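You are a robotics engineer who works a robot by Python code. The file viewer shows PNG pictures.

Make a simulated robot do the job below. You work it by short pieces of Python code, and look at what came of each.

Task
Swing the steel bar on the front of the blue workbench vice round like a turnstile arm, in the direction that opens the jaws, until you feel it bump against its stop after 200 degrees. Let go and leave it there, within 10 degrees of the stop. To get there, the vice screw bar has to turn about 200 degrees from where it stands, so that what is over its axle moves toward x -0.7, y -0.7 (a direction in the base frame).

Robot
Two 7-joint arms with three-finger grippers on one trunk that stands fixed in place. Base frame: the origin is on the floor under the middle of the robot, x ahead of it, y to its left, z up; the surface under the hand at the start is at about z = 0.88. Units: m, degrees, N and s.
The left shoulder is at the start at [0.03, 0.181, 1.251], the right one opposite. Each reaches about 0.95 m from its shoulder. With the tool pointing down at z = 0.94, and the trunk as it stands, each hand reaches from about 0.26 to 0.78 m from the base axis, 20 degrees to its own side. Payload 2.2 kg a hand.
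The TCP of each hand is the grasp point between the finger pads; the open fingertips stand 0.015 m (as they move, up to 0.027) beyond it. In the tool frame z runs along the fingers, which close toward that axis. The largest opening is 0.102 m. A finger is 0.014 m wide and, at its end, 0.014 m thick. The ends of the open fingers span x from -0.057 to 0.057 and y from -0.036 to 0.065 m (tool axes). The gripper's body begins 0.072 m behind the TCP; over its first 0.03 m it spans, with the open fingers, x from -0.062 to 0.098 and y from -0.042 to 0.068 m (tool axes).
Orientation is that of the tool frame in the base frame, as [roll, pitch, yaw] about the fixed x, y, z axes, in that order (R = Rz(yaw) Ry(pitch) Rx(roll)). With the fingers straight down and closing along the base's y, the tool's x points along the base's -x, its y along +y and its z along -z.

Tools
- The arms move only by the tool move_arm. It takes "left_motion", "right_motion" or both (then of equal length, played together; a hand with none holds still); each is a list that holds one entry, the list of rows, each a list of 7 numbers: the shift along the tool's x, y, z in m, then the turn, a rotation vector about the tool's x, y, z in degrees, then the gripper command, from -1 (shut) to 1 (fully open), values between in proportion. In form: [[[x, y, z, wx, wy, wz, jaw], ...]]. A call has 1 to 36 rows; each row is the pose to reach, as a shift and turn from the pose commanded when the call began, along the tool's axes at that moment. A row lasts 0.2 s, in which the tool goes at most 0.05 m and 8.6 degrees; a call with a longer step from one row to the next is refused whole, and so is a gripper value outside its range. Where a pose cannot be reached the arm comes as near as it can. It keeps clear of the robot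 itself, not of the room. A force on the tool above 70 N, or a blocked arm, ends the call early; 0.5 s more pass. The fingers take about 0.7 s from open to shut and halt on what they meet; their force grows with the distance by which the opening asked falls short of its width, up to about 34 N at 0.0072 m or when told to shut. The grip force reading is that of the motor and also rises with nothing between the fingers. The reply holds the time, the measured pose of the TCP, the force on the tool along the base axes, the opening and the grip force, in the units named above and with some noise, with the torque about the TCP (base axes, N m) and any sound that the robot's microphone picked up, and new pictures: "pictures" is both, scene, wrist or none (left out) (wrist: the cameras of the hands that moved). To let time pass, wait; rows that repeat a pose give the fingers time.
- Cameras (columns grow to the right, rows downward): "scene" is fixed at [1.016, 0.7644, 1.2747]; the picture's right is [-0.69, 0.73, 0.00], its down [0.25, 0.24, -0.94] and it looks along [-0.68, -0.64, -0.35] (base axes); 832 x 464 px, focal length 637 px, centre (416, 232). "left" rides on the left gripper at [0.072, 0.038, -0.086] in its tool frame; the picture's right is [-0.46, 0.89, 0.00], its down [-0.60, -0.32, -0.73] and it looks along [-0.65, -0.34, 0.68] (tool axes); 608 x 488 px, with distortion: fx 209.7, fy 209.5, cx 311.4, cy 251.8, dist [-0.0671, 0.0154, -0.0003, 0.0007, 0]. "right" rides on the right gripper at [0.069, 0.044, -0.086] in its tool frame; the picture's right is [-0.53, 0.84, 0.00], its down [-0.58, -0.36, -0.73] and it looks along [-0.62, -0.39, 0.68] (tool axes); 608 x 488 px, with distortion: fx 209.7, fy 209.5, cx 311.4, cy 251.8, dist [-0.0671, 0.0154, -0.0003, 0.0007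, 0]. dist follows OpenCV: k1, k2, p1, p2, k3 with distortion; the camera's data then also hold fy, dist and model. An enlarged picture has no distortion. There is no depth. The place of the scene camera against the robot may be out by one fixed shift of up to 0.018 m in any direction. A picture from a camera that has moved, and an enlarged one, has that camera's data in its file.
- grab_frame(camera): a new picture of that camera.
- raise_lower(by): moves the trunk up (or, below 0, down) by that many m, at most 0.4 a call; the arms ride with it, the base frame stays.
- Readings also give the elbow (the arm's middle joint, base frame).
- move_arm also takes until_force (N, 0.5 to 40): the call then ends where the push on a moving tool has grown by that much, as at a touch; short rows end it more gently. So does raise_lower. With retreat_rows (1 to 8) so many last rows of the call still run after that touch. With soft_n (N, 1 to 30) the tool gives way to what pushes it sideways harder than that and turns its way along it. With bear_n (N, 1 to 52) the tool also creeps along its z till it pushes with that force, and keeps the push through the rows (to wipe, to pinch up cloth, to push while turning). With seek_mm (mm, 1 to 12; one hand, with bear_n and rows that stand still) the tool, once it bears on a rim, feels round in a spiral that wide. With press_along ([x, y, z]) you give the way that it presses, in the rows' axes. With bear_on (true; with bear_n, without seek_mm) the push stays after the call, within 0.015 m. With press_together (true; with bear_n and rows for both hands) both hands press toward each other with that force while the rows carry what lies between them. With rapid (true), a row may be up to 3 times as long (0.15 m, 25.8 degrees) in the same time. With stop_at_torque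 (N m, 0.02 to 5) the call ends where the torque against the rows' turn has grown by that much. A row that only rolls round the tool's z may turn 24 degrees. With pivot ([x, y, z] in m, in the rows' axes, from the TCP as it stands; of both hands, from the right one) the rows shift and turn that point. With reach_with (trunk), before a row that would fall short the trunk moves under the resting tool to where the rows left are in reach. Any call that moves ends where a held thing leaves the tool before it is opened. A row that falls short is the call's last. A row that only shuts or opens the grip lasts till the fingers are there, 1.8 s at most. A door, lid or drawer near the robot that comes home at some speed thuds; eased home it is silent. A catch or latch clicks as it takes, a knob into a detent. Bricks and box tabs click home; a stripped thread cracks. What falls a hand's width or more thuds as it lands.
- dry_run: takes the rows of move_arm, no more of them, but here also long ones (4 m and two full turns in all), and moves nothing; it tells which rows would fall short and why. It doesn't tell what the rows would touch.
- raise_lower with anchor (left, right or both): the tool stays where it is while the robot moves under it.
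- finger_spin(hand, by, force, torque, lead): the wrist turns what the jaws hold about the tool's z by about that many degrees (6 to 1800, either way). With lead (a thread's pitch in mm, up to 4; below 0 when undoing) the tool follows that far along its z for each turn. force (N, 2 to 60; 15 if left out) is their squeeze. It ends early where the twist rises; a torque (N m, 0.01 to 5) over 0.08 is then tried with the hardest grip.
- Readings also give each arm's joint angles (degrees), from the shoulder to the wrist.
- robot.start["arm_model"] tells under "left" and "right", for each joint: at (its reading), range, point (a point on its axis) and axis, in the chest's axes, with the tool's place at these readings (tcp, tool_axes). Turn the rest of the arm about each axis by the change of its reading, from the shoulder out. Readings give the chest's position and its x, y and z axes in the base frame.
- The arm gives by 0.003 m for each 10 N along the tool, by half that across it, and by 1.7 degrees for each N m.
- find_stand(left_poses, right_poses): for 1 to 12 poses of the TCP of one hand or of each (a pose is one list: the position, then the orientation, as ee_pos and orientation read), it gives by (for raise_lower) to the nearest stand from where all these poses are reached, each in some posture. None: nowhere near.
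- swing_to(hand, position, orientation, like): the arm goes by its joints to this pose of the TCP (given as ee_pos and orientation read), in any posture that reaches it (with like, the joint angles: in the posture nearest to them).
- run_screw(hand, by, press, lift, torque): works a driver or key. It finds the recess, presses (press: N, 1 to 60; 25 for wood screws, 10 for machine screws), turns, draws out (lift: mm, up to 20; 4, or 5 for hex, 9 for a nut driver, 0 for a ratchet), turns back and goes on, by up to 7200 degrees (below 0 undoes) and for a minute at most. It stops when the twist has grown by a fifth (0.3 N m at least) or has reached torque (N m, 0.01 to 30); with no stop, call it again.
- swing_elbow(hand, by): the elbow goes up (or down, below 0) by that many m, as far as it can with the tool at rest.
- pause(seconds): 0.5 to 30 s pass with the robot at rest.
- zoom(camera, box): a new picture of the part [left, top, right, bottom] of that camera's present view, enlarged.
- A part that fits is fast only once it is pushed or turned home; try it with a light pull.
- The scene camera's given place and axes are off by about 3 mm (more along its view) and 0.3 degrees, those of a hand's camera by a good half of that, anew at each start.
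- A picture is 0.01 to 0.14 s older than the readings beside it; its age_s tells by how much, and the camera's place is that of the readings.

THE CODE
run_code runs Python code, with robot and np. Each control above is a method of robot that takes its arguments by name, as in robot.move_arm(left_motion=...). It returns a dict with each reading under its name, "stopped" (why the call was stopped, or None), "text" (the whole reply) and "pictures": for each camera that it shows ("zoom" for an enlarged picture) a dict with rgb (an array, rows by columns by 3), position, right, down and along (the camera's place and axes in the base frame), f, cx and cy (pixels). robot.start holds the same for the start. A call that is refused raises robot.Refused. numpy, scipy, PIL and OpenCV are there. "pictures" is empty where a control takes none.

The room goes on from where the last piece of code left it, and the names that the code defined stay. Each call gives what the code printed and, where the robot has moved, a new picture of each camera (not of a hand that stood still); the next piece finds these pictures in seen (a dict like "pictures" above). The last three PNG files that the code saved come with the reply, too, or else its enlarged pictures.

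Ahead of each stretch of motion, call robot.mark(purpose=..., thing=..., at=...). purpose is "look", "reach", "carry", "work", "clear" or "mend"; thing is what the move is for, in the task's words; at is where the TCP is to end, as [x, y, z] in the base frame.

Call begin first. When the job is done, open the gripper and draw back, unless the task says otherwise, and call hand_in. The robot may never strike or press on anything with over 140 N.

Request:
begin()

```text
The code runs in /workdir/runs/start0.
time: 0.0
left_ee_pos: [0.3681, 0.4545, 1.1079]
left_orientation: [-180.0, -0.1, 180.0]
left_contact_force: [-0.1, 0.2, 0.6]
left_torque: [0.01, 0.02, 0.01]
left_gripper_width: 0.1001
left_finger_force: 0.0
left_joint angles: [33.9, 8.2, 5.2, 114.6, -24.5, 43.2, -17.2]
left_elbow: [0.1174, 0.3579, 1.5693]
right_ee_pos: [0.559, -0.0415, 1.1549]
right_orientation: [-180.0, -0.1, -180.0]
right_contact_force: [-0.6, -0.1, -0.3]
right_torque: [0.02, 0.01, 0.01]
right_gripper_width: 0.0996
right_finger_force: 0.1
right_joint angles: [-18.6, 30.8, 15.9, 81.1, -21.9, 60.6, 30.8]
right_elbow: [0.2748, -0.193, 1.5251]
trunk travel left (down, up): [-0.335, 0.205]
chest position: [0.0052, 0.002, 1.2501]
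chest axes: [[1.0, 0.0004, -0.0028], [-0.0004, 1.0, -0.0013], [0.0028, 0.0013, 1.0]]
at 0 s; pictures: scene, right, left
```

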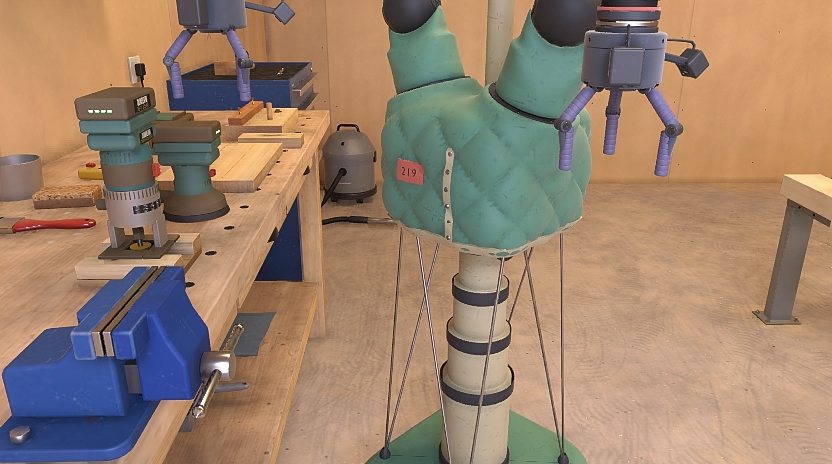

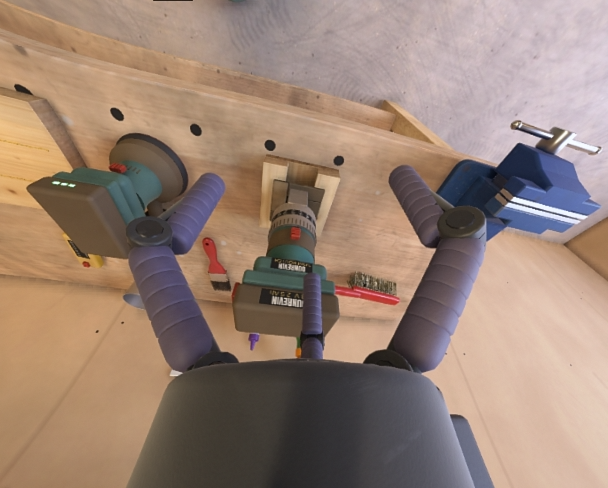

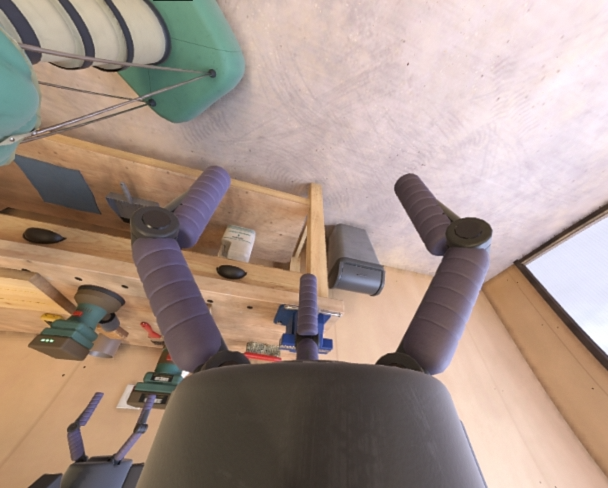

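```python
import json
s=robot.start
print({k:v for k,v in s.items() if k not in('pictures','text')})
for c,p in s['pictures'].items():
    print(c,{k:v for k,v in p.items() if k!='rgb'})
z1=robot.zoom(camera='scene',box=[160,300,300,440])
z2=robot.zoom(camera='right',box=[490,90,608,200])
z3=robot.zoom(camera='left',box=[255,265,355,365])
for z in (z1,z2,z3):
    print({k:(v if k!='rgb' else v.shape) for k,v in z['pictures']['zoom'].items()})
```

```text
{'stopped': None, 'time': 0.0, 'left_ee_pos': [0.3681, 0.4545, 1.1079], 'left_orientation': [-180.0, -0.1, 180.0], 'left_contact_force': [-0.1, 0.2, 0.6], 'left_torque': [0.01, 0.02, 0.01], 'left_gripper_width': 0.1001, 'left_finger_force': 0.0, 'left_joint angles': [33.9, 8.2, 5.2, 114.6, -24.5, 43.2, -17.2], 'left_elbow': [0.1174, 0.3579, 1.5693], 'right_ee_pos': [0.559, -0.0415, 1.1549], 'right_orientation': [-180.0, -0.1, -180.0], 'right_contact_force': [-0.6, -0.1, -0.3], 'right_torque': [0.02, 0.01, 0.01], 'right_gripper_width': 0.0996, 'right_finger_force': 0.1, 'right_joint angles': [-18.6, 30.8, 15.9, 81.1, -21.9, 60.6, 30.8], 'right_elbow': [0.2748, -0.193, 1.5251], 'trunk travel left (down, up)': [-0.335, 0.205], 'chest position': [0.0052, 0.002, 1.2501], 'chest axes': [[1.0, 0.0004, -0.0028], [-0.0004, 1.0, -0.0013], [0.0028, 0.0013, 1.0]], 'arm_model': {'left': {'at': [33.9, 8.16, 5.16, 114.57, -24.5, 43.19, -17.2], 'range': [[-129.0, 129.0], [-84.0, 118.0], [-26.0, 95.0], [2.0, 147.0], [-164.0, 164.0], [-115.0, 115.0], [-172.0, 172.0]], 'point': [[0.0269, 0.1224, -0.1558], [0.0265, 0.1796, 0.0017], [0.0481, 0.2569, 0.1708], [0.1142, 0.3581, 0.3187], [0.2061, 0.4031, 0.2622], [0.3606, 0.451, 0.0917], [0.3609, 0.4511, 0.0217]], 'axis': [[-0.0026, 0.3417, 0.9398], [-0.5569, 0.7801, -0.2852], [-0.5569, 0.7801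, -0.2852], [-0.5569, 0.7801, -0.2852], [-0.6571, -0.2038, 0.7258], [-0.2962, 0.9551, 0.0001], [-0.0047, -0.0015, 1.0]], 'slides': [False, False, False, False, False, False, False], 'tcp': [0.3616, 0.4514, -0.1368], 'tool_axes': [[-1.0, -0.0004, -0.0047], [-0.0004, 1.0, 0.0015], [0.0047, 0.0015, -1.0]]}, 'right': {'at': [-18.57, 30.83, 15.87, 81.13, -21.9, 60.56, 30.79], 'range': [[-129.0, 129.0], [-84.0, 118.0], [-26.0, 95.0], [2.0, 147.0], [-164.0, 164.0], [-115.0, 115.0], [-172.0, 172.0]], 'point': [[0.0269, -0.1252, -0.1561], [0.0265, -0.1829, 0.0012], [0.117, -0.2095, 0.1629], [0.2705, -0.1956, 0.2757], [0.3755, -0.1495, 0.2526], [0.5517, -0.0444, 0.1381], [0.5521, -0.0442, 0.0681]], 'axis': [[0.0026, 0.3441, -0.9389], [-0.3194, 0.89, 0.3253], [-0.3194, 0.89, 0.3253], [-0.3194, 0.89, 0.3253], [0.75, 0.4473, -0.4873], [-0.5124, 0.8588, -0.0004], [0.0044, 0.0022, -1.0]], 'slides': [False, False, False, False, False, False, False], 'tcp': [0.5528, -0.0439, -0.0904], 'tool_axes': [[-1.0, -0.0006, -0.0044], [-0.0007, 1.0, 0.0021], [0.0044, 0.0022, -1.0]]}}}
scene {'position': array([1.016 , 0.7644, 1.2747]), 'right': array([-0.6875,  0.7262,  0.    ]), 'down': array([ 0.2528,  0.2394, -0.9374]), 'along': array([-0.6807, -0.6445, -0.3482]), 'f': 637.4, 'cx': 416.0, 'cy': 232.0, 'age_s': 0.099}
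right {'position': array([4.9010e-01, 1.0000e-03, 1.2403e+00]), 'right': array([ 0.5337,  0.8457, -0.    ]), 'down': array([ 0.578 , -0.3648,  0.7299]), 'along': array([ 0.6172, -0.3896, -0.6836]), 'f': 209.7, 'cx': 311.4, 'cy': 251.8, 'fy': 209.5, 'dist': array([-0.0671,  0.0154, -0.0003,  0.0007,  0.    ]), 'model': 'radial', 'age_s': 0.026}
left {'position': array([0.2972, 0.4923, 1.1942]), 'right': array([ 0.4645,  0.8855, -0.0013]), 'down': array([ 0.6052, -0.3163,  0.7305]), 'along': array([ 0.6466, -0.3401, -0.6829]), 'f': 209.7, 'cx': 311.4, 'cy': 251.8, 'fy': 209.5, 'dist': array([-0.0671,  0.0154, -0.0003,  0.0007,  0.    ]), 'model': 'radial', 'age_s': 0.045}
{'position': array([1.016 , 0.7644, 1.2747]), 'right': array([-0.6875,  0.7262,  0.    ]), 'down': array([ 0.2528,  0.2394, -0.9374]), 'along': array([-0.6807, -0.6445, -0.3482]), 'f': 2112.6, 'cx': 1032.5, 'cy': -225.4, 'age_s': 0.099, 'rgb': (464, 832, 3)}
{'position': array([4.9010e-01, 1.0000e-03, 1.2403e+00]), 'right': array([ 0.5337,  0.8457, -0.    ]), 'down': array([ 0.578 , -0.3648,  0.7299]), 'along': array([ 0.6172, -0.3896, -0.6836]), 'f': 850.7, 'cx': -721.7, 'cy': 706.5, 'age_s': 0.026, 'rgb': (486, 608, 3)}
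{'position': array([0.2972, 0.4923, 1.1942]), 'right': array([ 0.4645,  0.8855, -0.0013]), 'down': array([ 0.6052, -0.3163,  0.7305]), 'along': array([ 0.6466, -0.3401, -0.6829]), 'f': 991.2, 'cx': 335.4, 'cy': -62.7, 'age_s': 0.045, 'rgb': (486, 608, 3)}
at 0 s; pictures: 002_zoom.png, 003_zoom.png, 004_zoom.png
```

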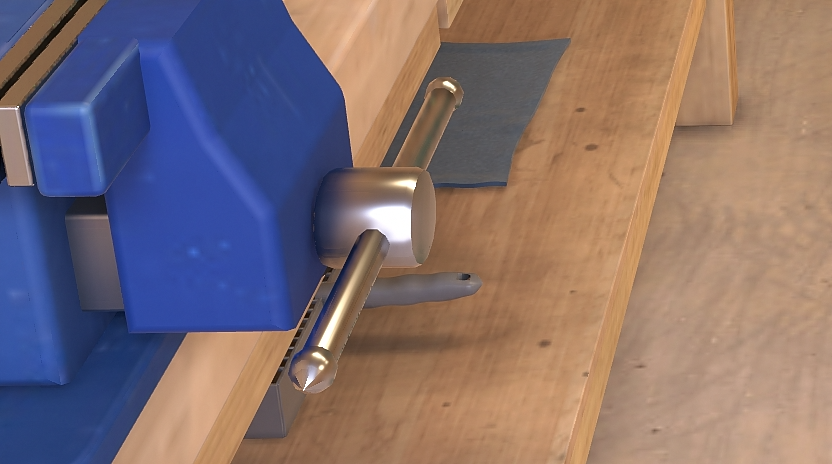

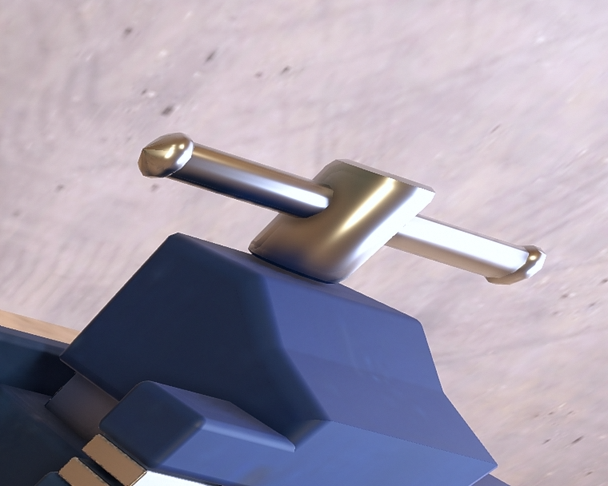

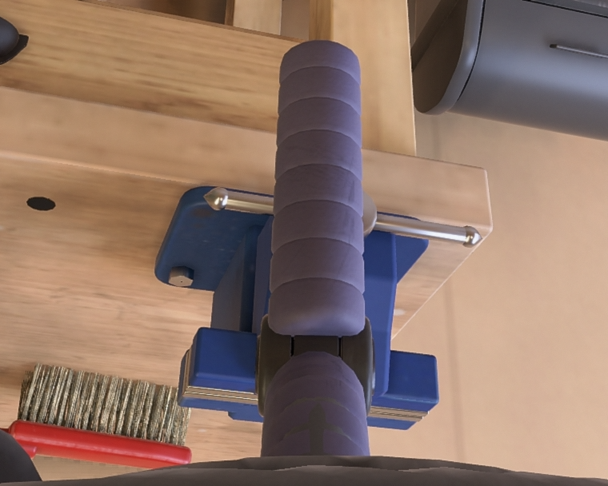

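```python
Z=[z['pictures']['zoom'] for z in (z1,z2,z3)]
def ray(p,u,v):
    if 'dist' in p:
        import cv2
        K=np.array([[p['f'],0,p['cx']],[0,p['fy'],p['cy']],[0,0,1]])
        x,y=cv2.undistortPoints(np.array([[[u,v]]],float),K,np.array(p['dist']))[0,0]
    else:
        x=(u-p['cx'])/p['f'];y=(v-p['cy'])/p['f']
    d=p['along']+x*p['right']+y*p['down']
    return np.array(p['position']),d/np.linalg.norm(d)
def tri(rs):
    A=np.zeros((3,3));b=np.zeros(3)
    for o,d in rs:
        M=np.eye(3)-np.outer(d,d);A+=M;b+=M@o
    x=np.linalg.solve(A,b)
    return x,[round(float(np.linalg.norm(np.cross(x-o,d))),4) for o,d in rs]
def proj(p,X):
    d=np.array(X)-p['position']
    x=d@p['right']/(d@p['along']);y=d@p['down']/(d@p['along'])
    if 'dist' in p:
        k1,k2,p1,p2,k3=p['dist'];r2=x*x+y*y
        f=1+k1*r2+k2*r2*r2
        x,y=x*f+2*p1*x*y+p2*(r2+2*x*x),y*f+p1*(r2+2*y*y)+2*p2*x*y
        return np.array([p['cx']+p['f']*x,p['cy']+p['fy']*y])
    return np.array([p['cx']+p['f']*x,p['cy']+p['f']*y])
A,ea=tri([ray(Z[0],444,94),ray(Z[1],166,155),ray(Z[2],216,199)])
B,eb=tri([ray(Z[0],312,369),ray(Z[1],517,265),ray(Z[2],471,237)])
print(A,ea,B,eb,(A+B)/2,np.linalg.norm(B-A),(B-A)/np.linalg.norm(B-A))
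print(tri([ray(Z[0],424,217),ray(Z[1],385,175)]))
for z in Z: print(proj(z,(A+B)/2))
z4=robot.zoom(camera='scene',box=[0,240,280,464])
z5=robot.zoom(camera='right',box=[430,110,608,260])
```

```text
[0.70409045 0.20028398 0.93004126] [0.0041, 0.0034, 0.0044] [0.80945662 0.30669275 0.93048726] [0.0045, 0.004, 0.0053] [0.75677354 0.25348836 0.93026426] 0.14974997042159596 [0.70361394 0.71057622 0.00297827]
(array([0.74609805, 0.25615257, 0.93131108]), [0.0017, 0.0017])
[381.48386599 230.53172556]
[366.60231987 204.12815071]
[339.56500709 222.73345828]
at 0 s; pictures: 005_zoom.png, 006_zoom.png
```

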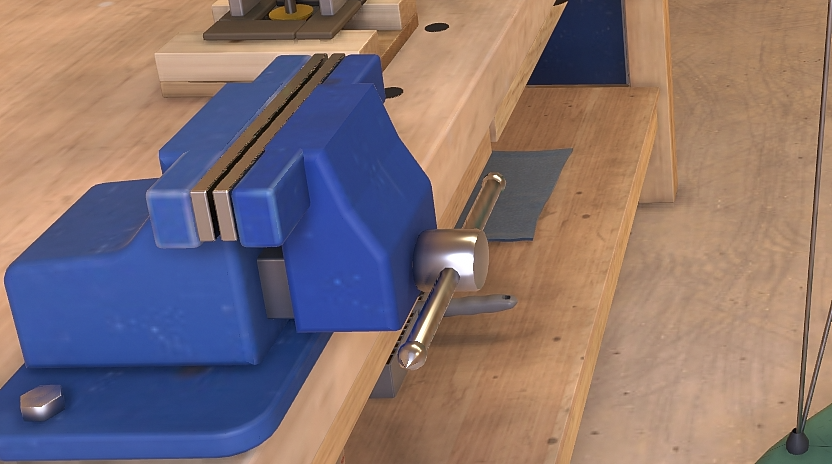

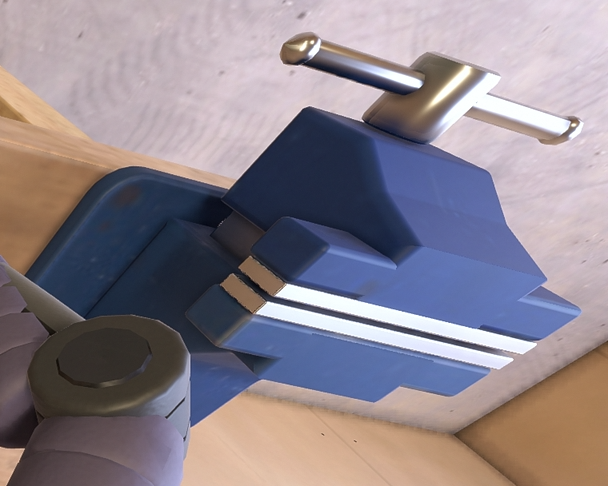

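```python
from scipy.spatial.transform import Rotation as Rot, Slerp
from scipy.optimize import least_squares
A2,ea=tri([ray(Z[1],166,155),ray(Z[2],216,199)])
B2,eb=tri([ray(Z[1],517,265),ray(Z[2],471,237)])
print(A2,ea,B2,eb,(A2+B2)/2,np.linalg.norm(B2-A2),(B2-A2)/np.linalg.norm(B2-A2))
M=s['arm_model']['left']
CP=np.array(s['chest position']);CA=np.array(s['chest axes']).T
def fk(q,CP=CP):
    R=np.eye(3);t=np.zeros(3);pts=[]
    for i in range(7):
        a=np.array(M['axis'][i]);a/=np.linalg.norm(a);p=np.array(M['point'][i])
        pts.append(CP+CA@(R@p+t))
        Ri=Rot.from_rotvec(a*np.radians(q[i]-M['at'][i])).as_matrix()
        t=R@(p-Ri@p)+t;R=R@Ri
    return CP+CA@(R@np.array(M['tcp'])+t),CA@R@np.array(M['tool_axes']).T,pts
lo,hi=np.array(M['range']).T
def ik(P,R,q0,lim=True):
    def f(q):
        p,r,_=fk(q)
        return np.r_[(p-P)*100,Rot.from_matrix(r@R.T).as_rotvec()*20,(q-q0)*0.0005]
    l=lo.copy();h=hi.copy()
    if not lim: l[6]=-999;h[6]=999
    r=least_squares(f,np.clip(q0,l+.1,h-.1),bounds=(l,h))
    return r.x,np.linalg.norm(r.fun[:6])
print(fk(s['left_joint angles'])[:2])
C=(A2+B2)/2;u=np.array([1,1,0])/2**.5;n=np.array([1,-1,0])/2**.5;up=np.array([0,0,1.])
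for sg in (1,-1):
    R0=np.c_[sg*u,sg*up,n]
    for q0 in ([20,40,20,60,-110,75,0],[20,40,20,60,110,75,0],[20,40,20,60,60,-75,0],[20,40,20,60,-60,-75,0]):
        q=np.array(q0,float);print('sg',sg,q0)
        for a in (0,50,100,150,205):
            Ra=Rot.from_rotvec(n*np.radians(a)).as_matrix()
            q,e=ik(C-0.012*n+Ra@(0.046*u),Ra@R0,q,False)
            print('  ',a,q.round(0),round(e,3),fk(q)[2][3].round(2))
```

```text
[0.70913305 0.20064666 0.92450855] [0.0007, 0.0007] [0.81695423 0.30878571 0.92421429] [0.0009, 0.0009] [0.76304364 0.25471619 0.92436142] 0.15270738708642437 [ 0.7060639   0.7081455  -0.00192696]
(array([0.36587383, 0.45288147, 1.11104007]), array([[-1.00001506e+00, -2.49804893e-04,  2.35960576e-04],
       [-2.60713016e-04,  1.00000167e+00, -9.21723998e-04],
       [-2.35643374e-04, -9.21017376e-04, -1.00001648e+00]]))
sg 1 [20, 40, 20, 60, -110, 75, 0]
   0 [ 32. 107. -11.  18. -97. -70. -35.] 0.409 [0.34 0.32 1.08]
   50 [  31.  118.  -19.    2. -101.  -74.  -72.] 0.81 [0.33 0.29 1.04]
   100 [  31.  118.  -18.    2. -101.  -79. -123.] 3.268 [0.33 0.29 1.04]
   150 [  31.  118.  -14.    2. -100.  -81. -177.] 4.534 [0.32 0.29 1.03]
   205 [  32.  118.  -10.    2.  -99.  -78. -237.] 3.367 [0.31 0.28 1.02]
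sg 1 [20, 40, 20, 60, 110, 75, 0]
   0 [ 32. 107. -11.  18.  83.  70. 145.] 0.413 [0.34 0.32 1.08]
   50 [ 31. 118. -19.   2.  79.  74. 108.] 0.807 [0.33 0.29 1.04]
   100 [ 31. 118. -18.   2.  79.  79.  57.] 3.264 [0.33 0.29 1.04]
   150 [ 31. 118. -14.   2.  80.  81.   3.] 4.531 [0.32 0.29 1.03]
   205 [ 32. 118. -10.   2.  81.  78. -57.] 3.363 [0.31 0.28 1.02]
sg 1 [20, 40, 20, 60, 60, -75, 0]
   0 [ 32. 107. -11.  18. -97. -70. -35.] 0.409 [0.34 0.32 1.08]
   50 [  31.  118.  -19.    2. -101.  -74.  -72.] 0.81 [0.33 0.29 1.04]
   100 [  31.  118.  -18.    2. -101.  -79. -123.] 3.268 [0.33 0.29 1.04]
   150 [  31.  118.  -14.    2. -100.  -81. -177.] 4.534 [0.32 0.29 1.03]
   205 [  32.  118.  -10.    2.  -99.  -78. -237.] 3.367 [0.31 0.28 1.02]
sg 1 [20, 40, 20, 60, -60, -75, 0]
   0 [ 32. 107. -11.  18. -97. -70. -35.] 0.409 [0.34 0.32 1.08]
   50 [  31.  118.  -19.    2. -101.  -74.  -72.] 0.81 [0.33 0.29 1.04]
   100 [  31.  118.  -18.    2. -101.  -79. -123.] 3.268 [0.33 0.29 1.04]
   150 [  31.  118.  -14.    2. -100.  -81. -177.] 4.534 [0.32 0.29 1.03]
   205 [  32.  118.  -10.    2.  -99.  -78. -237.] 3.367 [0.31 0.28 1.02]
sg -1 [20, 40, 20, 60, -110, 75, 0]
   0 [  32.  107.  -11.   18.  -97.  -70. -215.] 0.411 [0.34 0.32 1.08]
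   50 [  31.  118.  -19.    2. -101.  -74. -252.] 0.816 [0.33 0.29 1.04]
   100 [  31.  118.  -18.    2. -101.  -79. -303.] 3.278 [0.33 0.29 1.04]
   150 [  31.  118.  -14.    2. -100.  -81. -357.] 4.541 [0.32 0.29 1.03]
   205 [  32.  118.  -10.    2.  -99.  -78. -417.] 3.364 [0.31 0.28 1.02]
sg -1 [20, 40, 20, 60, 110, 75, 0]
   0 [ 32. 107. -11.  18.  83.  70. -35.] 0.414 [0.34 0.32 1.08]
   50 [ 31. 118. -19.   2.  79.  74. -72.] 0.812 [0.33 0.29 1.04]
   100 [  31.  118.  -18.    2.   79.   79. -123.] 3.274 [0.33 0.29 1.04]
   150 [  31.  118.  -14.    2.   80.   81. -177.] 4.537 [0.32 0.29 1.03]
   205 [  32.  118.  -10.    2.   81.   78. -237.] 3.36 [0.31 0.28 1.02]
sg -1 [20, 40, 20, 60, 60, -75, 0]
   0 [ 32. 107. -11.  18. -97. -70. 145.] 0.411 [0.34 0.32 1.08]
   50 [  31.  118.  -19.    2. -101.  -74.  108.] 0.816 [0.33 0.29 1.04]
   100 [  31.  118.  -18.    2. -101.  -79.   57.] 3.278 [0.33 0.29 1.04]
   150 [  31.  118.  -14.    2. -100.  -81.    3.] 4.541 [0.32 0.29 1.03]
   205 [ 32. 118. -10.   2. -99. -78. -57.] 3.364 [0.31 0.28 1.02]
sg -1 [20, 40, 20, 60, -60, -75, 0]
   0 [ 32. 107. -11.  18. -97. -70. 145.] 0.411 [0.34 0.32 1.08]
   50 [  31.  118.  -19.    2. -101.  -74.  108.] 0.816 [0.33 0.29 1.04]
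   100 [  31.  118.  -18.    2. -101.  -79.   57.] 3.278 [0.33 0.29 1.04]
   150 [  31.  118.  -14.    2. -100.  -81.    3.] 4.541 [0.32 0.29 1.03]
   205 [ 32. 118. -10.   2. -99. -78. -57.] 3.364 [0.31 0.28 1.02]
at 0 s; pictures: none, as the robot has not moved
```

```python
def f(d):
    p=dict(Z[0]);p['position']=Z[0]['position']+d
    return np.r_[proj(p,A2)-[444,94],proj(p,B2)-[312,369],d*100]
d=least_squares(f,np.zeros(3)).x;print('scene shift',d,f(d))
S0=dict(Z[0]);S0['position']=Z[0]['position']+d
def loc(X): return np.round([(X-C)@u,(X-C)@up,(X-C)@n],4)
def hit(p,uv,P0,N):
    o,dd=ray(p,*uv);return o+dd*((P0-o)@N)/(dd@N)
for nm,uv in dict(hubfront=(424,217),hubtop=(380,167),hubbot=(380,268),hubback=(326,217)).items():
    print(nm,loc(hit(S0,uv,C,u)))
for uv in [(300,330),(338,342),(289,369),(337,369)]:
    print(uv,loc(hit(S0,uv,C+0.07*u,u)))
for uv in [(112,462),(186,335),(420,0),(352,140)]:
    print('bench edge',loc(hit(S0,uv,np.array([0,0,.88]),up)))
R0=np.c_[u,up,n]
for dz in (-0.1,-0.15,-0.2):
    q=np.array([20,50,15,60,90,70,140.]);print(dz)
    for a in (0,50,100,150,205):
        Ra=Rot.from_rotvec(n*np.radians(a)).as_matrix()
        q,e=ik(C-0.012*n+Ra@(0.046*u)-[0,0,dz],Ra@R0,q,False)
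        print('  ',a,q.round(0),round(e,3),fk(q)[2][3].round(2))
poses=[]
for a in (0,50,100,150,205):
    Ra=Rot.from_rotvec(n*np.radians(a)).as_matrix()
    poses.append(list(C-0.012*n+Ra@(0.046*u))+list(Rot.from_matrix(Ra@R0).as_euler('xyz',degrees=True)))
print(robot.find_stand(left_poses=[[float(x) for x in p] for p in poses])['text'])
```

```text
scene shift [0.01591368 0.01673924 0.00026717] [-0.65926459 -0.82802393  0.53087603  0.68373637  1.59136769  1.67392449
  0.02671686]
hubfront [-0.     -0.0005 -0.0117]
hubtop [ 0.      0.0172 -0.0002]
hubbot [-0.     -0.0184  0.0036]
hubback [-0.     -0.      0.0179]
(300, 330) [0.07   0.0082 0.0042]
(338, 342) [ 0.07    0.0041 -0.0057]
(289, 369) [ 0.07   -0.0044  0.0087]
(337, 369) [ 0.07   -0.0046 -0.0044]
bench edge [ 0.057  -0.0444  0.0676]
bench edge [-0.0039 -0.0444  0.0677]
bench edge [-0.2376 -0.0444  0.0516]
bench edge [-0.1231 -0.0444  0.0485]
-0.1
   0 [ 30.  75.   8.  40.  87.  68. 136.] 0.0 [0.35 0.37 1.22]
   50 [28. 62. 20. 43. 89. 67. 83.] 0.0 [0.35 0.37 1.27]
   100 [27. 50. 34. 45. 91. 66. 28.] 0.0 [0.33 0.36 1.29]
   150 [ 27.  45.  48.  40.  93.  66. -25.] 0.0 [0.31 0.35 1.28]
   205 [ 28.  50.  55.  25.  91.  67. -77.] 0.0 [0.31 0.33 1.23]
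-0.15
   0 [ 28.  66.  11.  46.  88.  67. 136.] 0.0 [0.35 0.37 1.27]
   50 [27. 55. 20. 48. 89. 66. 85.] 0.0 [0.34 0.37 1.31]
   100 [26. 44. 34. 50. 91. 65. 30.] 0.0 [0.32 0.36 1.33]
   150 [ 26.  38.  47.  46.  93.  65. -23.] 0.0 [0.31 0.35 1.33]
   205 [ 27.  42.  55.  33.  92.  66. -77.] 0.0 [0.3  0.34 1.28]
-0.2
   0 [ 27.  59.  11.  50.  88.  66. 138.] 0.0 [0.34 0.37 1.31]
   50 [26. 50. 20. 52. 88. 65. 87.] 0.0 [0.33 0.37 1.34]
   100 [24. 38. 33. 54. 91. 64. 33.] 0.0 [0.31 0.36 1.37]
   150 [ 24.  32.  45.  51.  93.  64. -21.] 0.0 [0.3  0.35 1.36]
   205 [ 25.  34.  55.  39.  92.  65. -75.] 0.0 [0.3  0.34 1.32]
by: -0.3
at 0 s; pictures: scene
```

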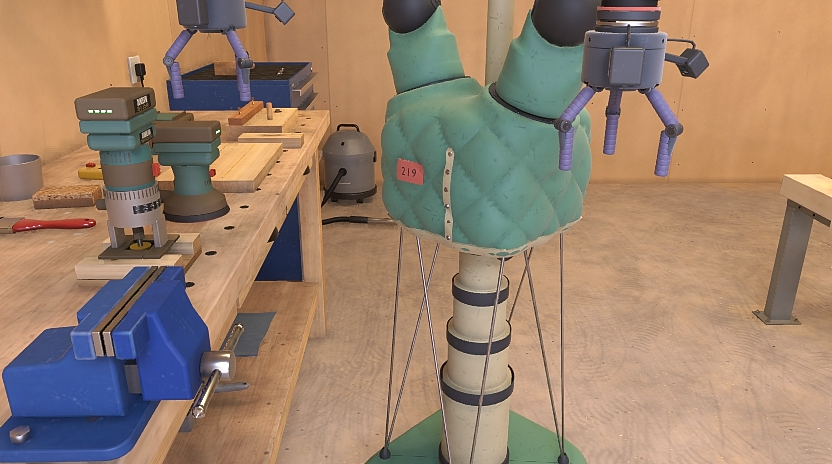

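```python
def RofE(e): return Rot.from_euler('xyz',e,degrees=True).as_matrix()
def row(P0,Rr,P,R,jaw):
    return [float(x) for x in np.r_[Rr.T@(P-P0),Rot.from_matrix(Rr.T@R).as_rotvec(degrees=True),jaw]]
Pn=np.array(s['left_ee_pos']);Rn=RofE(s['left_orientation'])
def pose(a,r=0.046,back=0.012):
    Ra=Rot.from_rotvec(n*np.radians(a)).as_matrix()
    return C-back*n+Ra@(r*u),Ra@R0
rows=[row(Pn,Rn,*pose(0,back=0.08),0)]+[row(Pn,Rn,*pose(a),0) for a in (0,50,100,150,205)]
print(robot.dry_run(left_motion=[rows])['text'])
def fs(ps):
    return robot.find_stand(left_poses=[[float(x) for x in np.r_[P,Rot.from_matrix(R).as_euler('xyz',degrees=True)]] for P,R in ps])['text']
for a in (0,25,50,100,150,205): print(a,fs([pose(a)]))
print('hub',fs([pose(a,0) for a in (0,100,205)]))
print('pre',fs([pose(0,back=0.08)]))
```

```text
left hand would fall short: row 2, 3, 4, 5 (row 2: the arm is stretched; short by 0.012 m and 0.0 degrees; another posture of the arm reaches the last pose; with reach_with the robot looks for a place from which the rows are in reach)
0 by: -0.3
25 by: -0.3
50 by: -0.3
100 by: -0.2
150 by: -0.2
205 by: -0.3
hub by: -0.3
pre by: -0.3
at 0 s; pictures: scene
```

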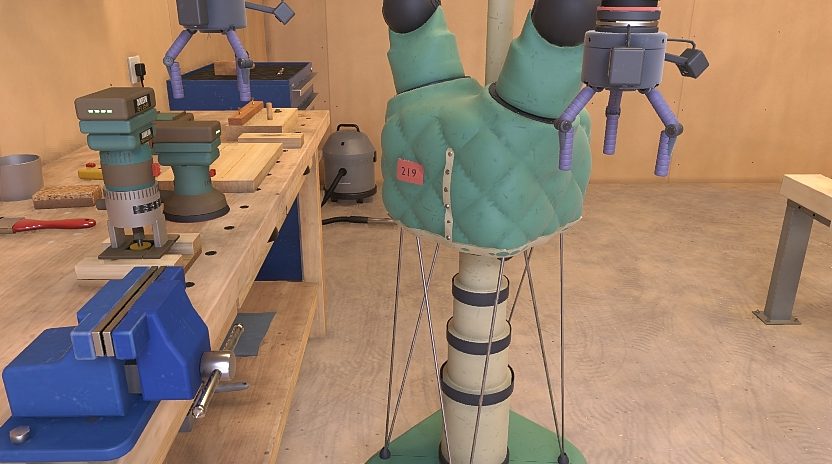

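```python
robot.mark(purpose='reach',thing='steel bar of the vice',at=[0.368,0.4545,0.908])
r=robot.raise_lower(by=-0.2,anchor='right')
print(r['text'])
Pn=np.array(r['left_ee_pos']);Rn=RofE(r['left_orientation'])
def pose(a,r=0.046,back=0.012,off=-0.004):
    Ra=Rot.from_rotvec(n*np.radians(a)).as_matrix()
    return C-back*n+Ra@(r*u+off*up),Ra@R0
Pp,Rp=pose(0,back=0.07)
N=23
w=np.minimum(np.minimum(np.arange(N)+1,N-np.arange(N)),4.);ss=np.cumsum(w)/w.sum()
rv=Rot.from_matrix(Rn.T@Rp).as_rotvec()
Pm=Pp-0.12*n
path=[((1-t)**2*Pn+2*t*(1-t)*Pm+t*t*Pp,Rn@Rot.from_rotvec(rv*t).as_matrix()) for t in ss]
q=np.array(r['left_joint angles']);dz=np.array(r['chest position'])-CP
for P,R in path[1::2]+path[-1:]:
    q,e=ik(P-dz,R,q,False);print(P.round(3),q.round(0),round(e,2))
rows1=[row(Pn,Rn,P,R,1-t*1.0) for (P,R),t in zip(path,ss)]
print(robot.dry_run(left_motion=[rows1+[row(Pn,Rn,*pose(a),0) for a in (0,25,50,75,100,125,150,175,210)]])['text'])
```

```text
time: 3.5
left_ee_pos: [0.3676, 0.4543, 0.9096]
left_orientation: [-180.0, -0.1, 180.0]
left_contact_force: [0.1, -0.2, 0.4]
left_torque: [0.02, 0.01, -0.01]
left_gripper_width: 0.1001
left_finger_force: 0.1
left_joint angles: [33.9, 7.4, 6.8, 113.4, -24.4, 43.4, -17.3]
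left_elbow: [0.1194, 0.3599, 1.3698]
right_ee_pos: [0.5589, -0.04, 1.1568]
right_orientation: [-179.9, -0.1, -180.0]
right_contact_force: [0.3, -0.1, 1.3]
right_torque: [0.0, 0.0, 0.01]
right_gripper_width: 0.0996
right_finger_force: 0.0
right_joint angles: [-25.0, 31.6, 2.1, 67.0, -18.1, 88.1, 27.0]
right_elbow: [0.2409, -0.1874, 1.361]
trunk travel left (down, up): [-0.135, 0.405]
chest position: [0.0027, 0.0002, 1.0506]
chest axes: [[1.0, 0.0, -0.0027], [0.0, 1.0, -0.0013], [0.0027, 0.0013, 1.0]]
[0.389 0.452 0.91 ] [ 33.   8.   7. 113. -25.  40. -19.] 0.0
[0.438 0.445 0.912] [ 30.   9.   8. 112. -27.  30. -24.] 0.0
[0.489 0.437 0.914] [ 29.  11.   9. 112. -29.  18. -31.] 0.0
[0.536 0.428 0.915] [ 28.  16.   4. 113. -17.   5. -52.] 0.0
[0.579 0.417 0.917] [ 29.  24.  -4. 116. -57.  -9. -22.] 0.0
[0.618 0.406 0.918] [ 30.  29.  -2. 112. -58. -21. -33.] 0.0
[0.653 0.393 0.919] [ 31.  35.  -2. 107. -64. -33. -38.] 0.0
[0.684 0.379 0.92 ] [ 32.  41.  -3.  99. -72. -43. -42.] 0.0
[0.71  0.365 0.92 ] [ 32.  49.  -4.  90. -80. -53. -44.] 0.0
[0.732 0.349 0.92 ] [ 32.  58.  -6.  78. -88. -63. -46.] 0.0
[0.744 0.339 0.92 ] [ 32.  64.  -8.  70. -93. -69. -46.] 0.0
[0.746 0.337 0.92 ] [ 32.  65.  -8.  68. -94. -70. -46.] 0.0
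left hand would fall short: row 15, 16, 17, 18, 19, 20, 21, 22, 23, 24, 25, 26, 30, 31, 32 (row 15: joint 3, 7 at its end (1 is at the shoulder); short by 0.006 m and 3.0 degrees; another posture of the arm reaches the last pose; with reach_with the robot looks for a place from which the rows are in reach)
at 4 s; pictures: scene, left
```

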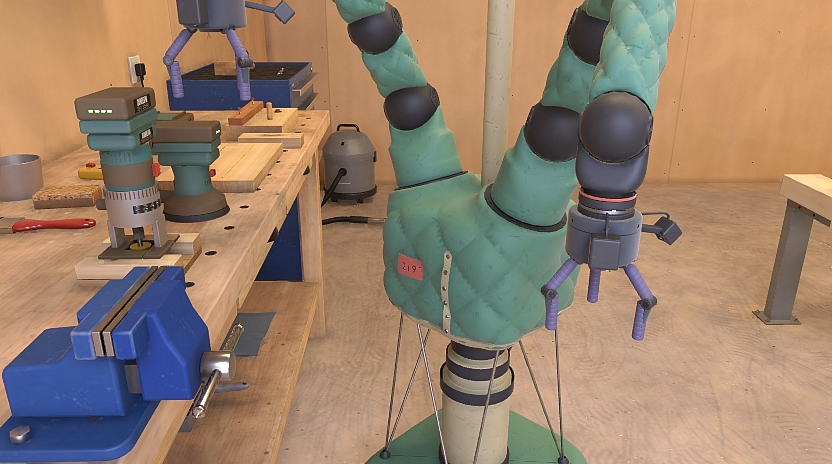

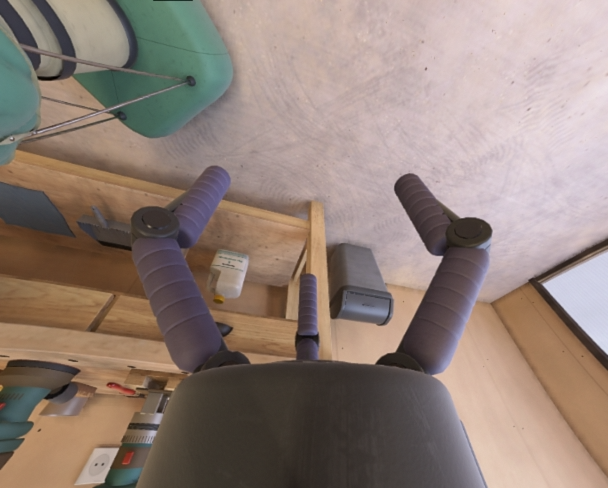

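```python
q0=np.array(r['left_joint angles'])
qt,e=ik(Pp-dz,Rp,np.array([30,50,22,48,88,68,138.]));print(qt.round(1),e)
N=26
w=np.minimum(np.minimum(np.arange(N)+1,N-np.arange(N)),3.);ss=np.cumsum(w)/w.sum()
o0=Pn-(fk(q0)[0]+dz)
path=[]
for t in ss:
    p,R,_=fk(q0+(qt-q0)*t);path.append((p+dz+o0*(1-t),Rot.from_matrix(R).as_matrix()))
path[-1]=(Pp,Rp)
pp,pr=Pn,Rn
for P,R in path:
    print(P.round(3),loc(P),round(np.linalg.norm(P-pp),3),round(np.degrees(Rot.from_matrix(pr.T@R).magnitude()),1));pp,pr=P,R
rows1=[row(Pn,Rn,P,R,1-t*1.0) for (P,R),t in zip(path,ss)]
print(robot.dry_run(left_motion=[rows1+[row(Pn,Rn,*pose(a),0) for a in (0,25,50,75,100,125,150,175,195,212)]])['text'])
```

```text
[ 31.8  51.9  21.9  47.2  85.2  70.1 137.2] 5.322851622248253e-06
[0.372 0.452 0.908] [-0.1371 -0.0165 -0.4161] 0.005 3.5
[0.381 0.447 0.905] [-0.1343 -0.0198 -0.4066] 0.01 6.8
[0.394 0.44  0.9  ] [-0.1299 -0.0246 -0.3917] 0.016 10.2
[0.409 0.432 0.895] [-0.1254 -0.029  -0.376 ] 0.017 10.1
[0.423 0.424 0.891] [-0.1206 -0.0329 -0.3596] 0.018 10.1
[0.439 0.415 0.888] [-0.1155 -0.0363 -0.3427] 0.018 10.0
[0.455 0.407 0.885] [-0.1101 -0.0393 -0.3253] 0.018 10.0
[0.472 0.398 0.883] [-0.1044 -0.0417 -0.3075] 0.019 9.9
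[0.489 0.39  0.881] [-0.0983 -0.0435 -0.2896] 0.019 9.9
[0.506 0.382 0.88 ] [-0.0917 -0.0447 -0.2715] 0.019 9.8
[0.524 0.374 0.879] [-0.0848 -0.0453 -0.2535] 0.019 9.8
[0.542 0.367 0.879] [-0.0775 -0.0453 -0.2356] 0.019 9.7
[0.56 0.36 0.88] [-0.0697 -0.0448 -0.218 ] 0.019 9.6
[0.578 0.353 0.881] [-0.0615 -0.0436 -0.2007] 0.019 9.6
[0.595 0.347 0.882] [-0.053  -0.0419 -0.184 ] 0.019 9.5
[0.613 0.342 0.885] [-0.044  -0.0397 -0.168 ] 0.019 9.5
[0.63  0.338 0.887] [-0.0348 -0.0369 -0.1527] 0.018 9.4
[0.647 0.335 0.891] [-0.0252 -0.0338 -0.1383] 0.018 9.4
[0.664 0.332 0.894] [-0.0154 -0.0302 -0.1249] 0.017 9.3
[0.68  0.331 0.898] [-0.0053 -0.0263 -0.1125] 0.016 9.2
[0.695 0.33  0.902] [ 0.0049 -0.0221 -0.1014] 0.016 9.2
[0.709 0.33  0.907] [ 0.0152 -0.0177 -0.0915] 0.015 9.1
[0.722 0.331 0.911] [ 0.0255 -0.0132 -0.0829] 0.014 9.1
[0.735 0.334 0.916] [ 0.0358 -0.0086 -0.0757] 0.013 9.0
[0.742 0.336 0.919] [ 0.0426 -0.0055 -0.0717] 0.008 6.0
[0.746 0.337 0.92 ] [ 0.046 -0.004 -0.07 ] 0.004 3.0
left hand would fall short: row 21, 29 (row 21: the arm is stretched; short by 0.014 m and 296.0 degrees; another posture of the arm reaches the last pose; with reach_with the robot looks for a place from which the rows are in reach)
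at 4 s; pictures: scene
```

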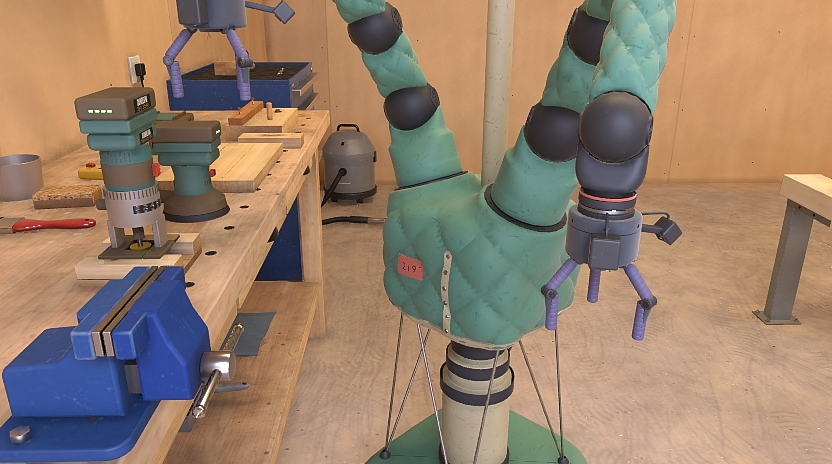

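```python
def mkrows(P0,Rr,path,jaws):
    out=[];prev=np.zeros(3)
    for (P,R),j in zip(path,jaws):
        x=np.array(row(P0,Rr,P,R,j));v=x[3:6];m=np.linalg.norm(v)
        if m>1e-6:
            v=min([v,v*(m-360)/m,v*(m+360)/m],key=lambda c:np.linalg.norm(c-prev))
        x[3:6]=v;prev=v.copy();out.append([float(k) for k in x])
    return out
N=34
w=np.minimum(np.minimum(np.arange(N)+1,N-np.arange(N)),3.);ss=np.cumsum(w)/w.sum()
path=[]
for t in ss:
    p,R,_=fk(q0+(qt-q0)*t);path.append((p+dz+o0*(1-t),Rot.from_matrix(R).as_matrix()))
path[-1]=(Pp,Rp)
rows1=mkrows(Pn,Rn,path,1-0.8*ss)
D=np.diff(np.array([[0]*7]+rows1),axis=0);print(np.linalg.norm(D[:,3:6],axis=1).round(1))
print(robot.dry_run(left_motion=[rows1])['text'])
pp=path[2::3]+[pose(a) for a in (0,20,40,60,80,100,120,140,160,180,195,212)]
print(robot.dry_run(left_motion=[mkrows(Pn,Rn,pp,[0]*len(pp))])['text'])
```

```text
[ 2.7  5.1  7.7  7.6  7.6  7.6  7.5  7.5  7.5  7.5  7.4  7.4  7.4  7.4
  7.3  7.3  7.3  7.3  7.4  7.4  7.4  7.5  7.6  7.7  7.9  8.1  8.3  8.6
  8.9  9.3  9.7 10.1  7.   3.6]
every row is in reach
every row is in reach
at 4 s; pictures: scene
```

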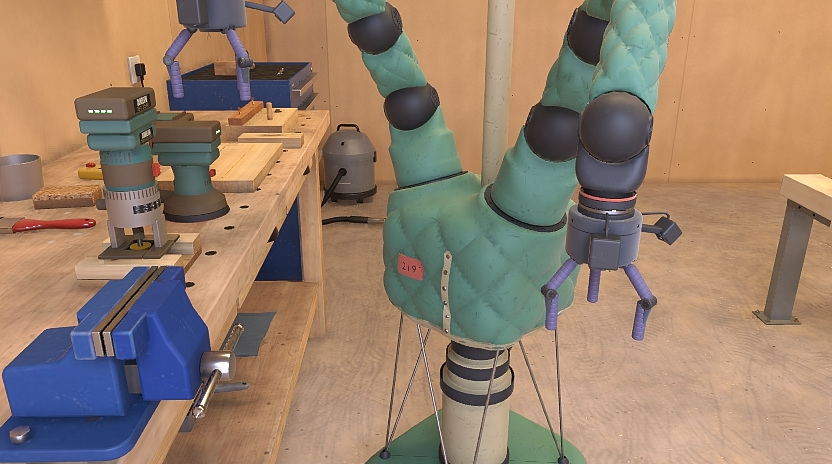

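```python
def pt(t):
    p,R,_=fk(q0+(qt-q0)*t);return (p+dz+o0*(1-t),Rot.from_matrix(R).as_matrix())
tt=np.linspace(0,1,200);rr=np.array(mkrows(Pn,Rn,[pt(t) for t in tt],tt*0))
L=np.r_[0,np.cumsum(np.linalg.norm(np.diff(rr[:,3:6],axis=0),axis=1))]
N=33
w=np.minimum(np.minimum(np.arange(N)+1,N-np.arange(N)),3.);ss=np.interp(np.cumsum(w)/w.sum()*L[-1],L,tt)
path=[pt(t) for t in ss];path[-1]=(Pp,Rp)
rows1=mkrows(Pn,Rn,path,1-0.9*ss)
print(np.linalg.norm(np.diff(np.array([[0]*7]+rows1),axis=0)[:,3:6],axis=1).max())
robot.mark(purpose='reach',thing='steel bar of the vice',at=[float(x) for x in pose(0)[0]])
r=robot.move_arm(left_motion=[rows1],pictures='both')
print(r['text'],Pp)
pl=r['pictures']['left'];print(proj(pl,A2),proj(pl,B2),proj(pl,C))
```

```text
8.179791035267574
time: 11.4
left_ee_pos: [0.7455, 0.3367, 0.9216]
left_orientation: [89.9, 0.1, 44.9]
left_contact_force: [-0.4, -1.3, -0.9]
left_torque: [0.02, 0.02, -0.01]
left_gripper_width: 0.0557
left_finger_force: 0.1
left_joint angles: [31.7, 58.6, 2.2, 64.2, 86.8, 69.9, 132.8]
left_elbow: [0.3226, 0.4011, 1.1368]
right_ee_pos: [0.5591, -0.041, 1.1552]
right_orientation: [-179.9, -0.1, -180.0]
right_contact_force: [-0.3, -1.1, -0.5]
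right_torque: [0.0, 0.02, -0.01]
right_gripper_width: 0.0996
right_finger_force: 0.1
right_joint angles: [-25.1, 31.3, 2.2, 67.3, -18.1, 87.9, 27.1]
right_elbow: [0.2396, -0.1876, 1.3599]
left joints allow a turn about the tool's z of: [310.0, -40.0]
trunk travel left (down, up): [-0.135, 0.405]
chest position: [0.0048, 0.0006, 1.051]
chest axes: [[1.0, 0.0, -0.0037], [0.0, 1.0, -0.0014], [0.0037, 0.0014, 1.0]] [0.74607308 0.33674058 0.92036142]
[362.78424266 264.73240991] [294.8513345  141.39660931] [337.48061062 218.27518447]
at 11 s; pictures: scene, left
```

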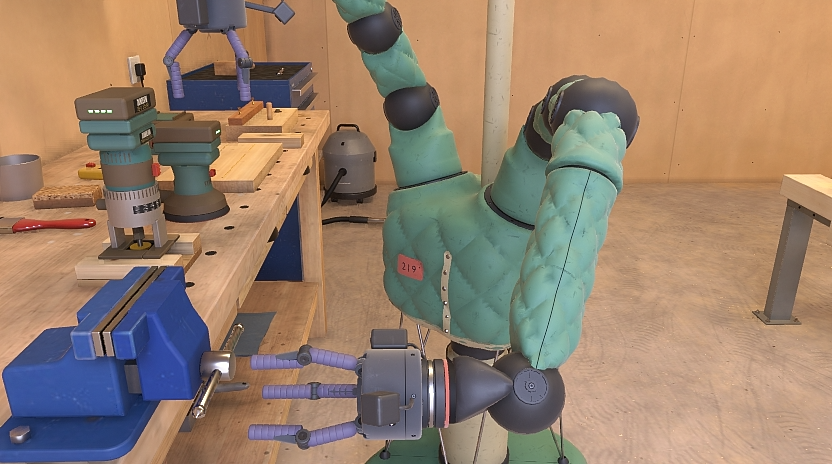

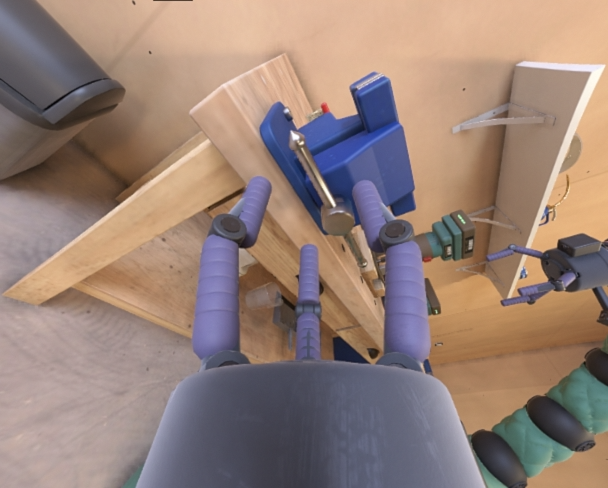

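```python
za=robot.zoom(camera='left',box=[270,120,390,280])['pictures']['zoom']
zb=robot.zoom(camera='scene',box=[170,310,350,455])['pictures']['zoom']
zc=robot.zoom(camera='right',box=[490,70,608,180])['pictures']['zoom']
for z in (za,zc): print(proj(z,A2),proj(z,B2),proj(z,C-0.0117*n))
```

```text
[399.1770247  440.45558432] [197.13886381  70.06021739] [327.54091288 327.21559852]
[169.34853318 245.6934071 ] [521.63328555 355.9936844 ] [393.14620219 264.64628428]
at 11 s; pictures: 029_zoom.png, 030_zoom.png, 031_zoom.png
```

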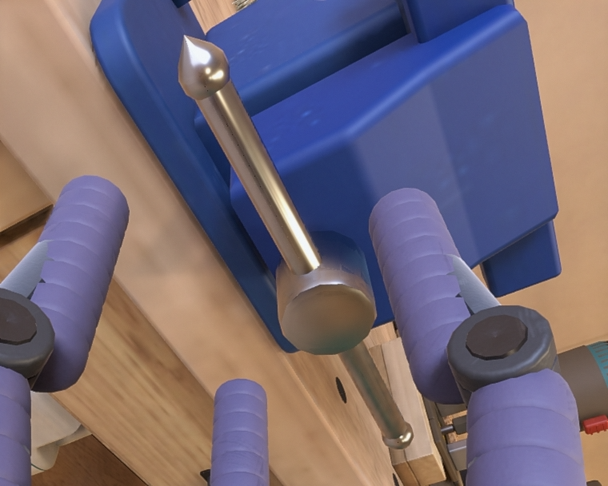

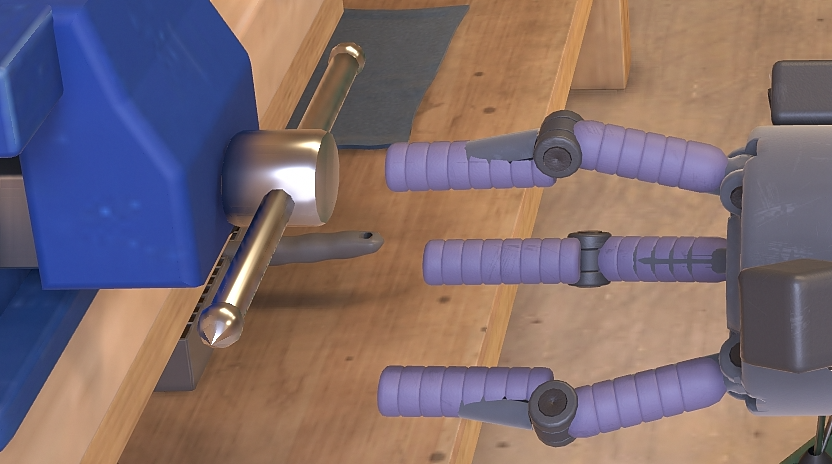

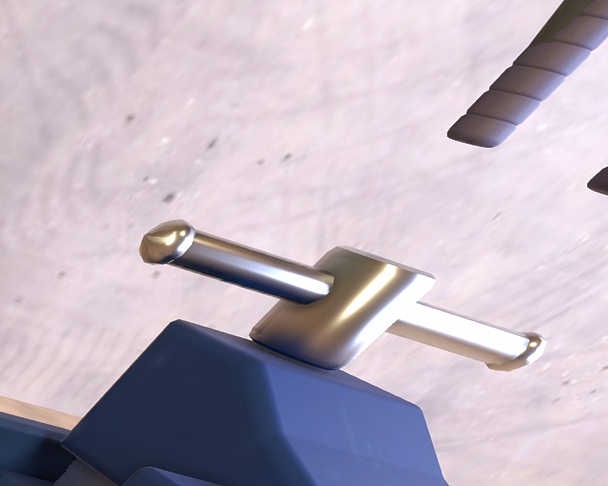

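```python
Pt=np.array(r['left_ee_pos']);Rt=RofE(r['left_orientation'])
def cam(p,dp,dr):
    q=dict(p);R=Rot.from_rotvec(dr[0]*p['right']+dr[1]*p['down']+dr[2]*p['along']).as_matrix()
    q['position']=p['position']+dp[0]*p['right']+dp[1]*p['down']+dp[2]*p['along']
    for k in('right','down','along'):q[k]=R@p[k]
    return q
def res(x):
    c=x[:3];yaw,til,Lh,h,zt,Rf=x[3:9]
    uu=np.array([np.cos(yaw)*np.cos(til),np.sin(yaw)*np.cos(til),np.sin(til)]);nn=np.array([np.sin(yaw),-np.cos(yaw),0])
    a=c-Lh*uu;b=c+Lh*uu;hf=c-h*nn
    S=lambda p:cam(p,x[9:12],x[12:15]);Lc=lambda p:cam(p,x[15:18],x[18:21]);Rc=lambda p:cam(p,x[21:24],x[24:27])
    ft=[Pt+Rt@[Rf*np.cos(t),Rf*np.sin(t),zt] for t in np.radians([90,210,330])]
    obs=[(S(Z[0]),a,(444,94)),(S(Z[0]),b,(313,369)),(S(Z[0]),hf,(424,217)),(Rc(Z[1]),a,(168,155)),(Rc(Z[1]),b,(517,265)),(Rc(zc),a,(168,242)),(Rc(zc),b,(518,352)),
     (Lc(Z[2]),a,(218,199)),(Lc(Z[2]),b,(471,237)),(Lc(za),a,(398,436)),(Lc(za),b,(204,68)),(Lc(za),hf,(327,319)),
     (S(zb),ft[0],(388,167)),(S(zb),ft[1],(425,262)),(S(zb),ft[2],(380,391)),
     (Lc(za),ft[0],(402,212)),(Lc(za),ft[1],(241,393)),(Lc(za),ft[2],(96,200))]
    wt=[2]*15+[5]*3
    return np.r_[np.concatenate([(proj(p,X)-uv)/k for (p,X,uv),k in zip(obs,wt)]),x[9:12]/0.01,x[12:15]/0.005,x[15:18]/0.0017,x[18:21]/0.003,x[21:24]/0.002,x[24:27]/0.003,(Rf-0.0349)/0.001]
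x0=np.r_[C,np.pi/4,0,0.076,0.0117,0.025,0.0349,np.zeros(18)]
ft=least_squares(res,x0,x_scale=0.01);x=ft.x
sd=np.sqrt(np.diag(np.linalg.inv(ft.jac.T@ft.jac)))
print(x[:3],loc(x[:3]),np.degrees(x[3:5]),x[5:9],'\n',x[9:].round(4),'\n',sd[:9].round(4),'\n',ft.fun.round(1))
La=cam(za,x[15:18],x[18:21])
for uv in [(281,319),(374,319)]: print(loc(hit(La,uv,x[:3]-x[6]*n,n)))
Sb=cam(zb,x[9:12],x[12:15])
dep=(x[:3]+0.045*u-Sb['position'])@Sb['along'];print('bar dia',31*dep/Sb['f'],'ball',45*(dep-.03)/Sb['f'])
print(loc(hit(Sb,(231,178),x[:3],u)))
```

```text
[0.7634993  0.25543803 0.92579855] [ 0.0008  0.0014 -0.0002] [45.14913719  0.45468322] [0.07501338 0.01073426 0.028339   0.03520999] 
 [-0.0037  0.0088 -0.0063 -0.0015 -0.0006 -0.0012  0.0007  0.0003 -0.0005
 -0.0002 -0.0006  0.0009  0.0011  0.0014 -0.0005 -0.0007  0.0015  0.0009] 
 [0.0007 0.0011 0.0005 0.0036 0.0042 0.0004 0.0006 0.0011 0.0004] 
 [ 0.5  0.3 -0.1  0.4 -0.6 -0.4 -0.4 -0.4 -0.1 -0.7  0.4  0.8  0.3  0.5
  0.4 -0.2 -0.8  0.3 -0.2 -0.1 -0.3 -0.2  0.7  0.9 -0.1 -0.1 -0.1  0.
  0.4 -0.1  0.  -0.3  0.1 -0.6 -0.  -0.  -0.4  0.9 -0.6 -0.3 -0.1 -0.2
  0.4  0.2 -0.3 -0.1 -0.2  0.3  0.6  0.7 -0.2 -0.2  0.5  0.3  0.3]
[ 0.008  -0.0108 -0.0109]
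[-0.0049  0.0137 -0.0109]
bar dia 0.008903847533062989 ball 0.012263077928814422
[0.0008 0.0015 0.0183]
at 11 s; pictures: none, as the robot has not moved
```

```python
C=x[:3].copy()
Pg,Rg=pose(0.3,r=0.046,back=0.016,off=-0.0038)
ts=[0.12,0.34,0.58,0.8,0.94,1.0]
sl=Slerp([0,1],Rot.from_matrix([Rt,Rg]))
path=[(Pt+(Pg-Pt)*t,sl(t).as_matrix()) for t in ts]+[(Pg,Rg)]
robot.mark(purpose='reach',thing='steel bar of the vice',at=[float(k) for k in Pg])
r=robot.move_arm(left_motion=[mkrows(Pt,Rt,path,[0.1,0.03,-0.04,-0.11,-0.18,-0.25,-1])],pictures='both')
print(r['text'],Pg)
zb=robot.zoom(camera='scene',box=[160,310,340,455])['pictures']['zoom']
za=robot.zoom(camera='left',box=[230,130,410,320])['pictures']['zoom']
```

```text
time: 13.7
left_ee_pos: [0.7851, 0.2981, 0.9219]
left_orientation: [89.8, -0.5, 45.1]
left_contact_force: [-0.2, 0.0, 1.5]
left_torque: [-0.07, 0.09, 0.02]
left_gripper_width: 0.0149
left_finger_force: 33.9
left_joint angles: [27.3, 63.3, 1.0, 58.4, 88.4, 66.4, 134.8]
left_elbow: [0.3399, 0.3786, 1.1189]
right_ee_pos: [0.559, -0.0412, 1.1552]
right_orientation: [-179.9, -0.1, -180.0]
right_contact_force: [0.9, 0.4, 0.8]
right_torque: [-0.05, 0.01, 0.0]
right_gripper_width: 0.0996
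right_finger_force: 0.0
right_joint angles: [-25.1, 31.3, 2.3, 67.3, -18.2, 87.9, 27.1]
right_elbow: [0.2396, -0.1876, 1.3599]
left joints allow a turn about the tool's z of: [310.0, -30.0]
trunk travel left (down, up): [-0.135, 0.405]
chest position: [0.0048, 0.0004, 1.051]
chest axes: [[1.0, -0.0001, -0.0037], [0.0001, 1.0, -0.0012], [0.0037, 0.0012, 1.0]] [0.78472613 0.29929228 0.92223946]
at 14 s; pictures: scene, left, 033_zoom.png, 034_zoom.png
```

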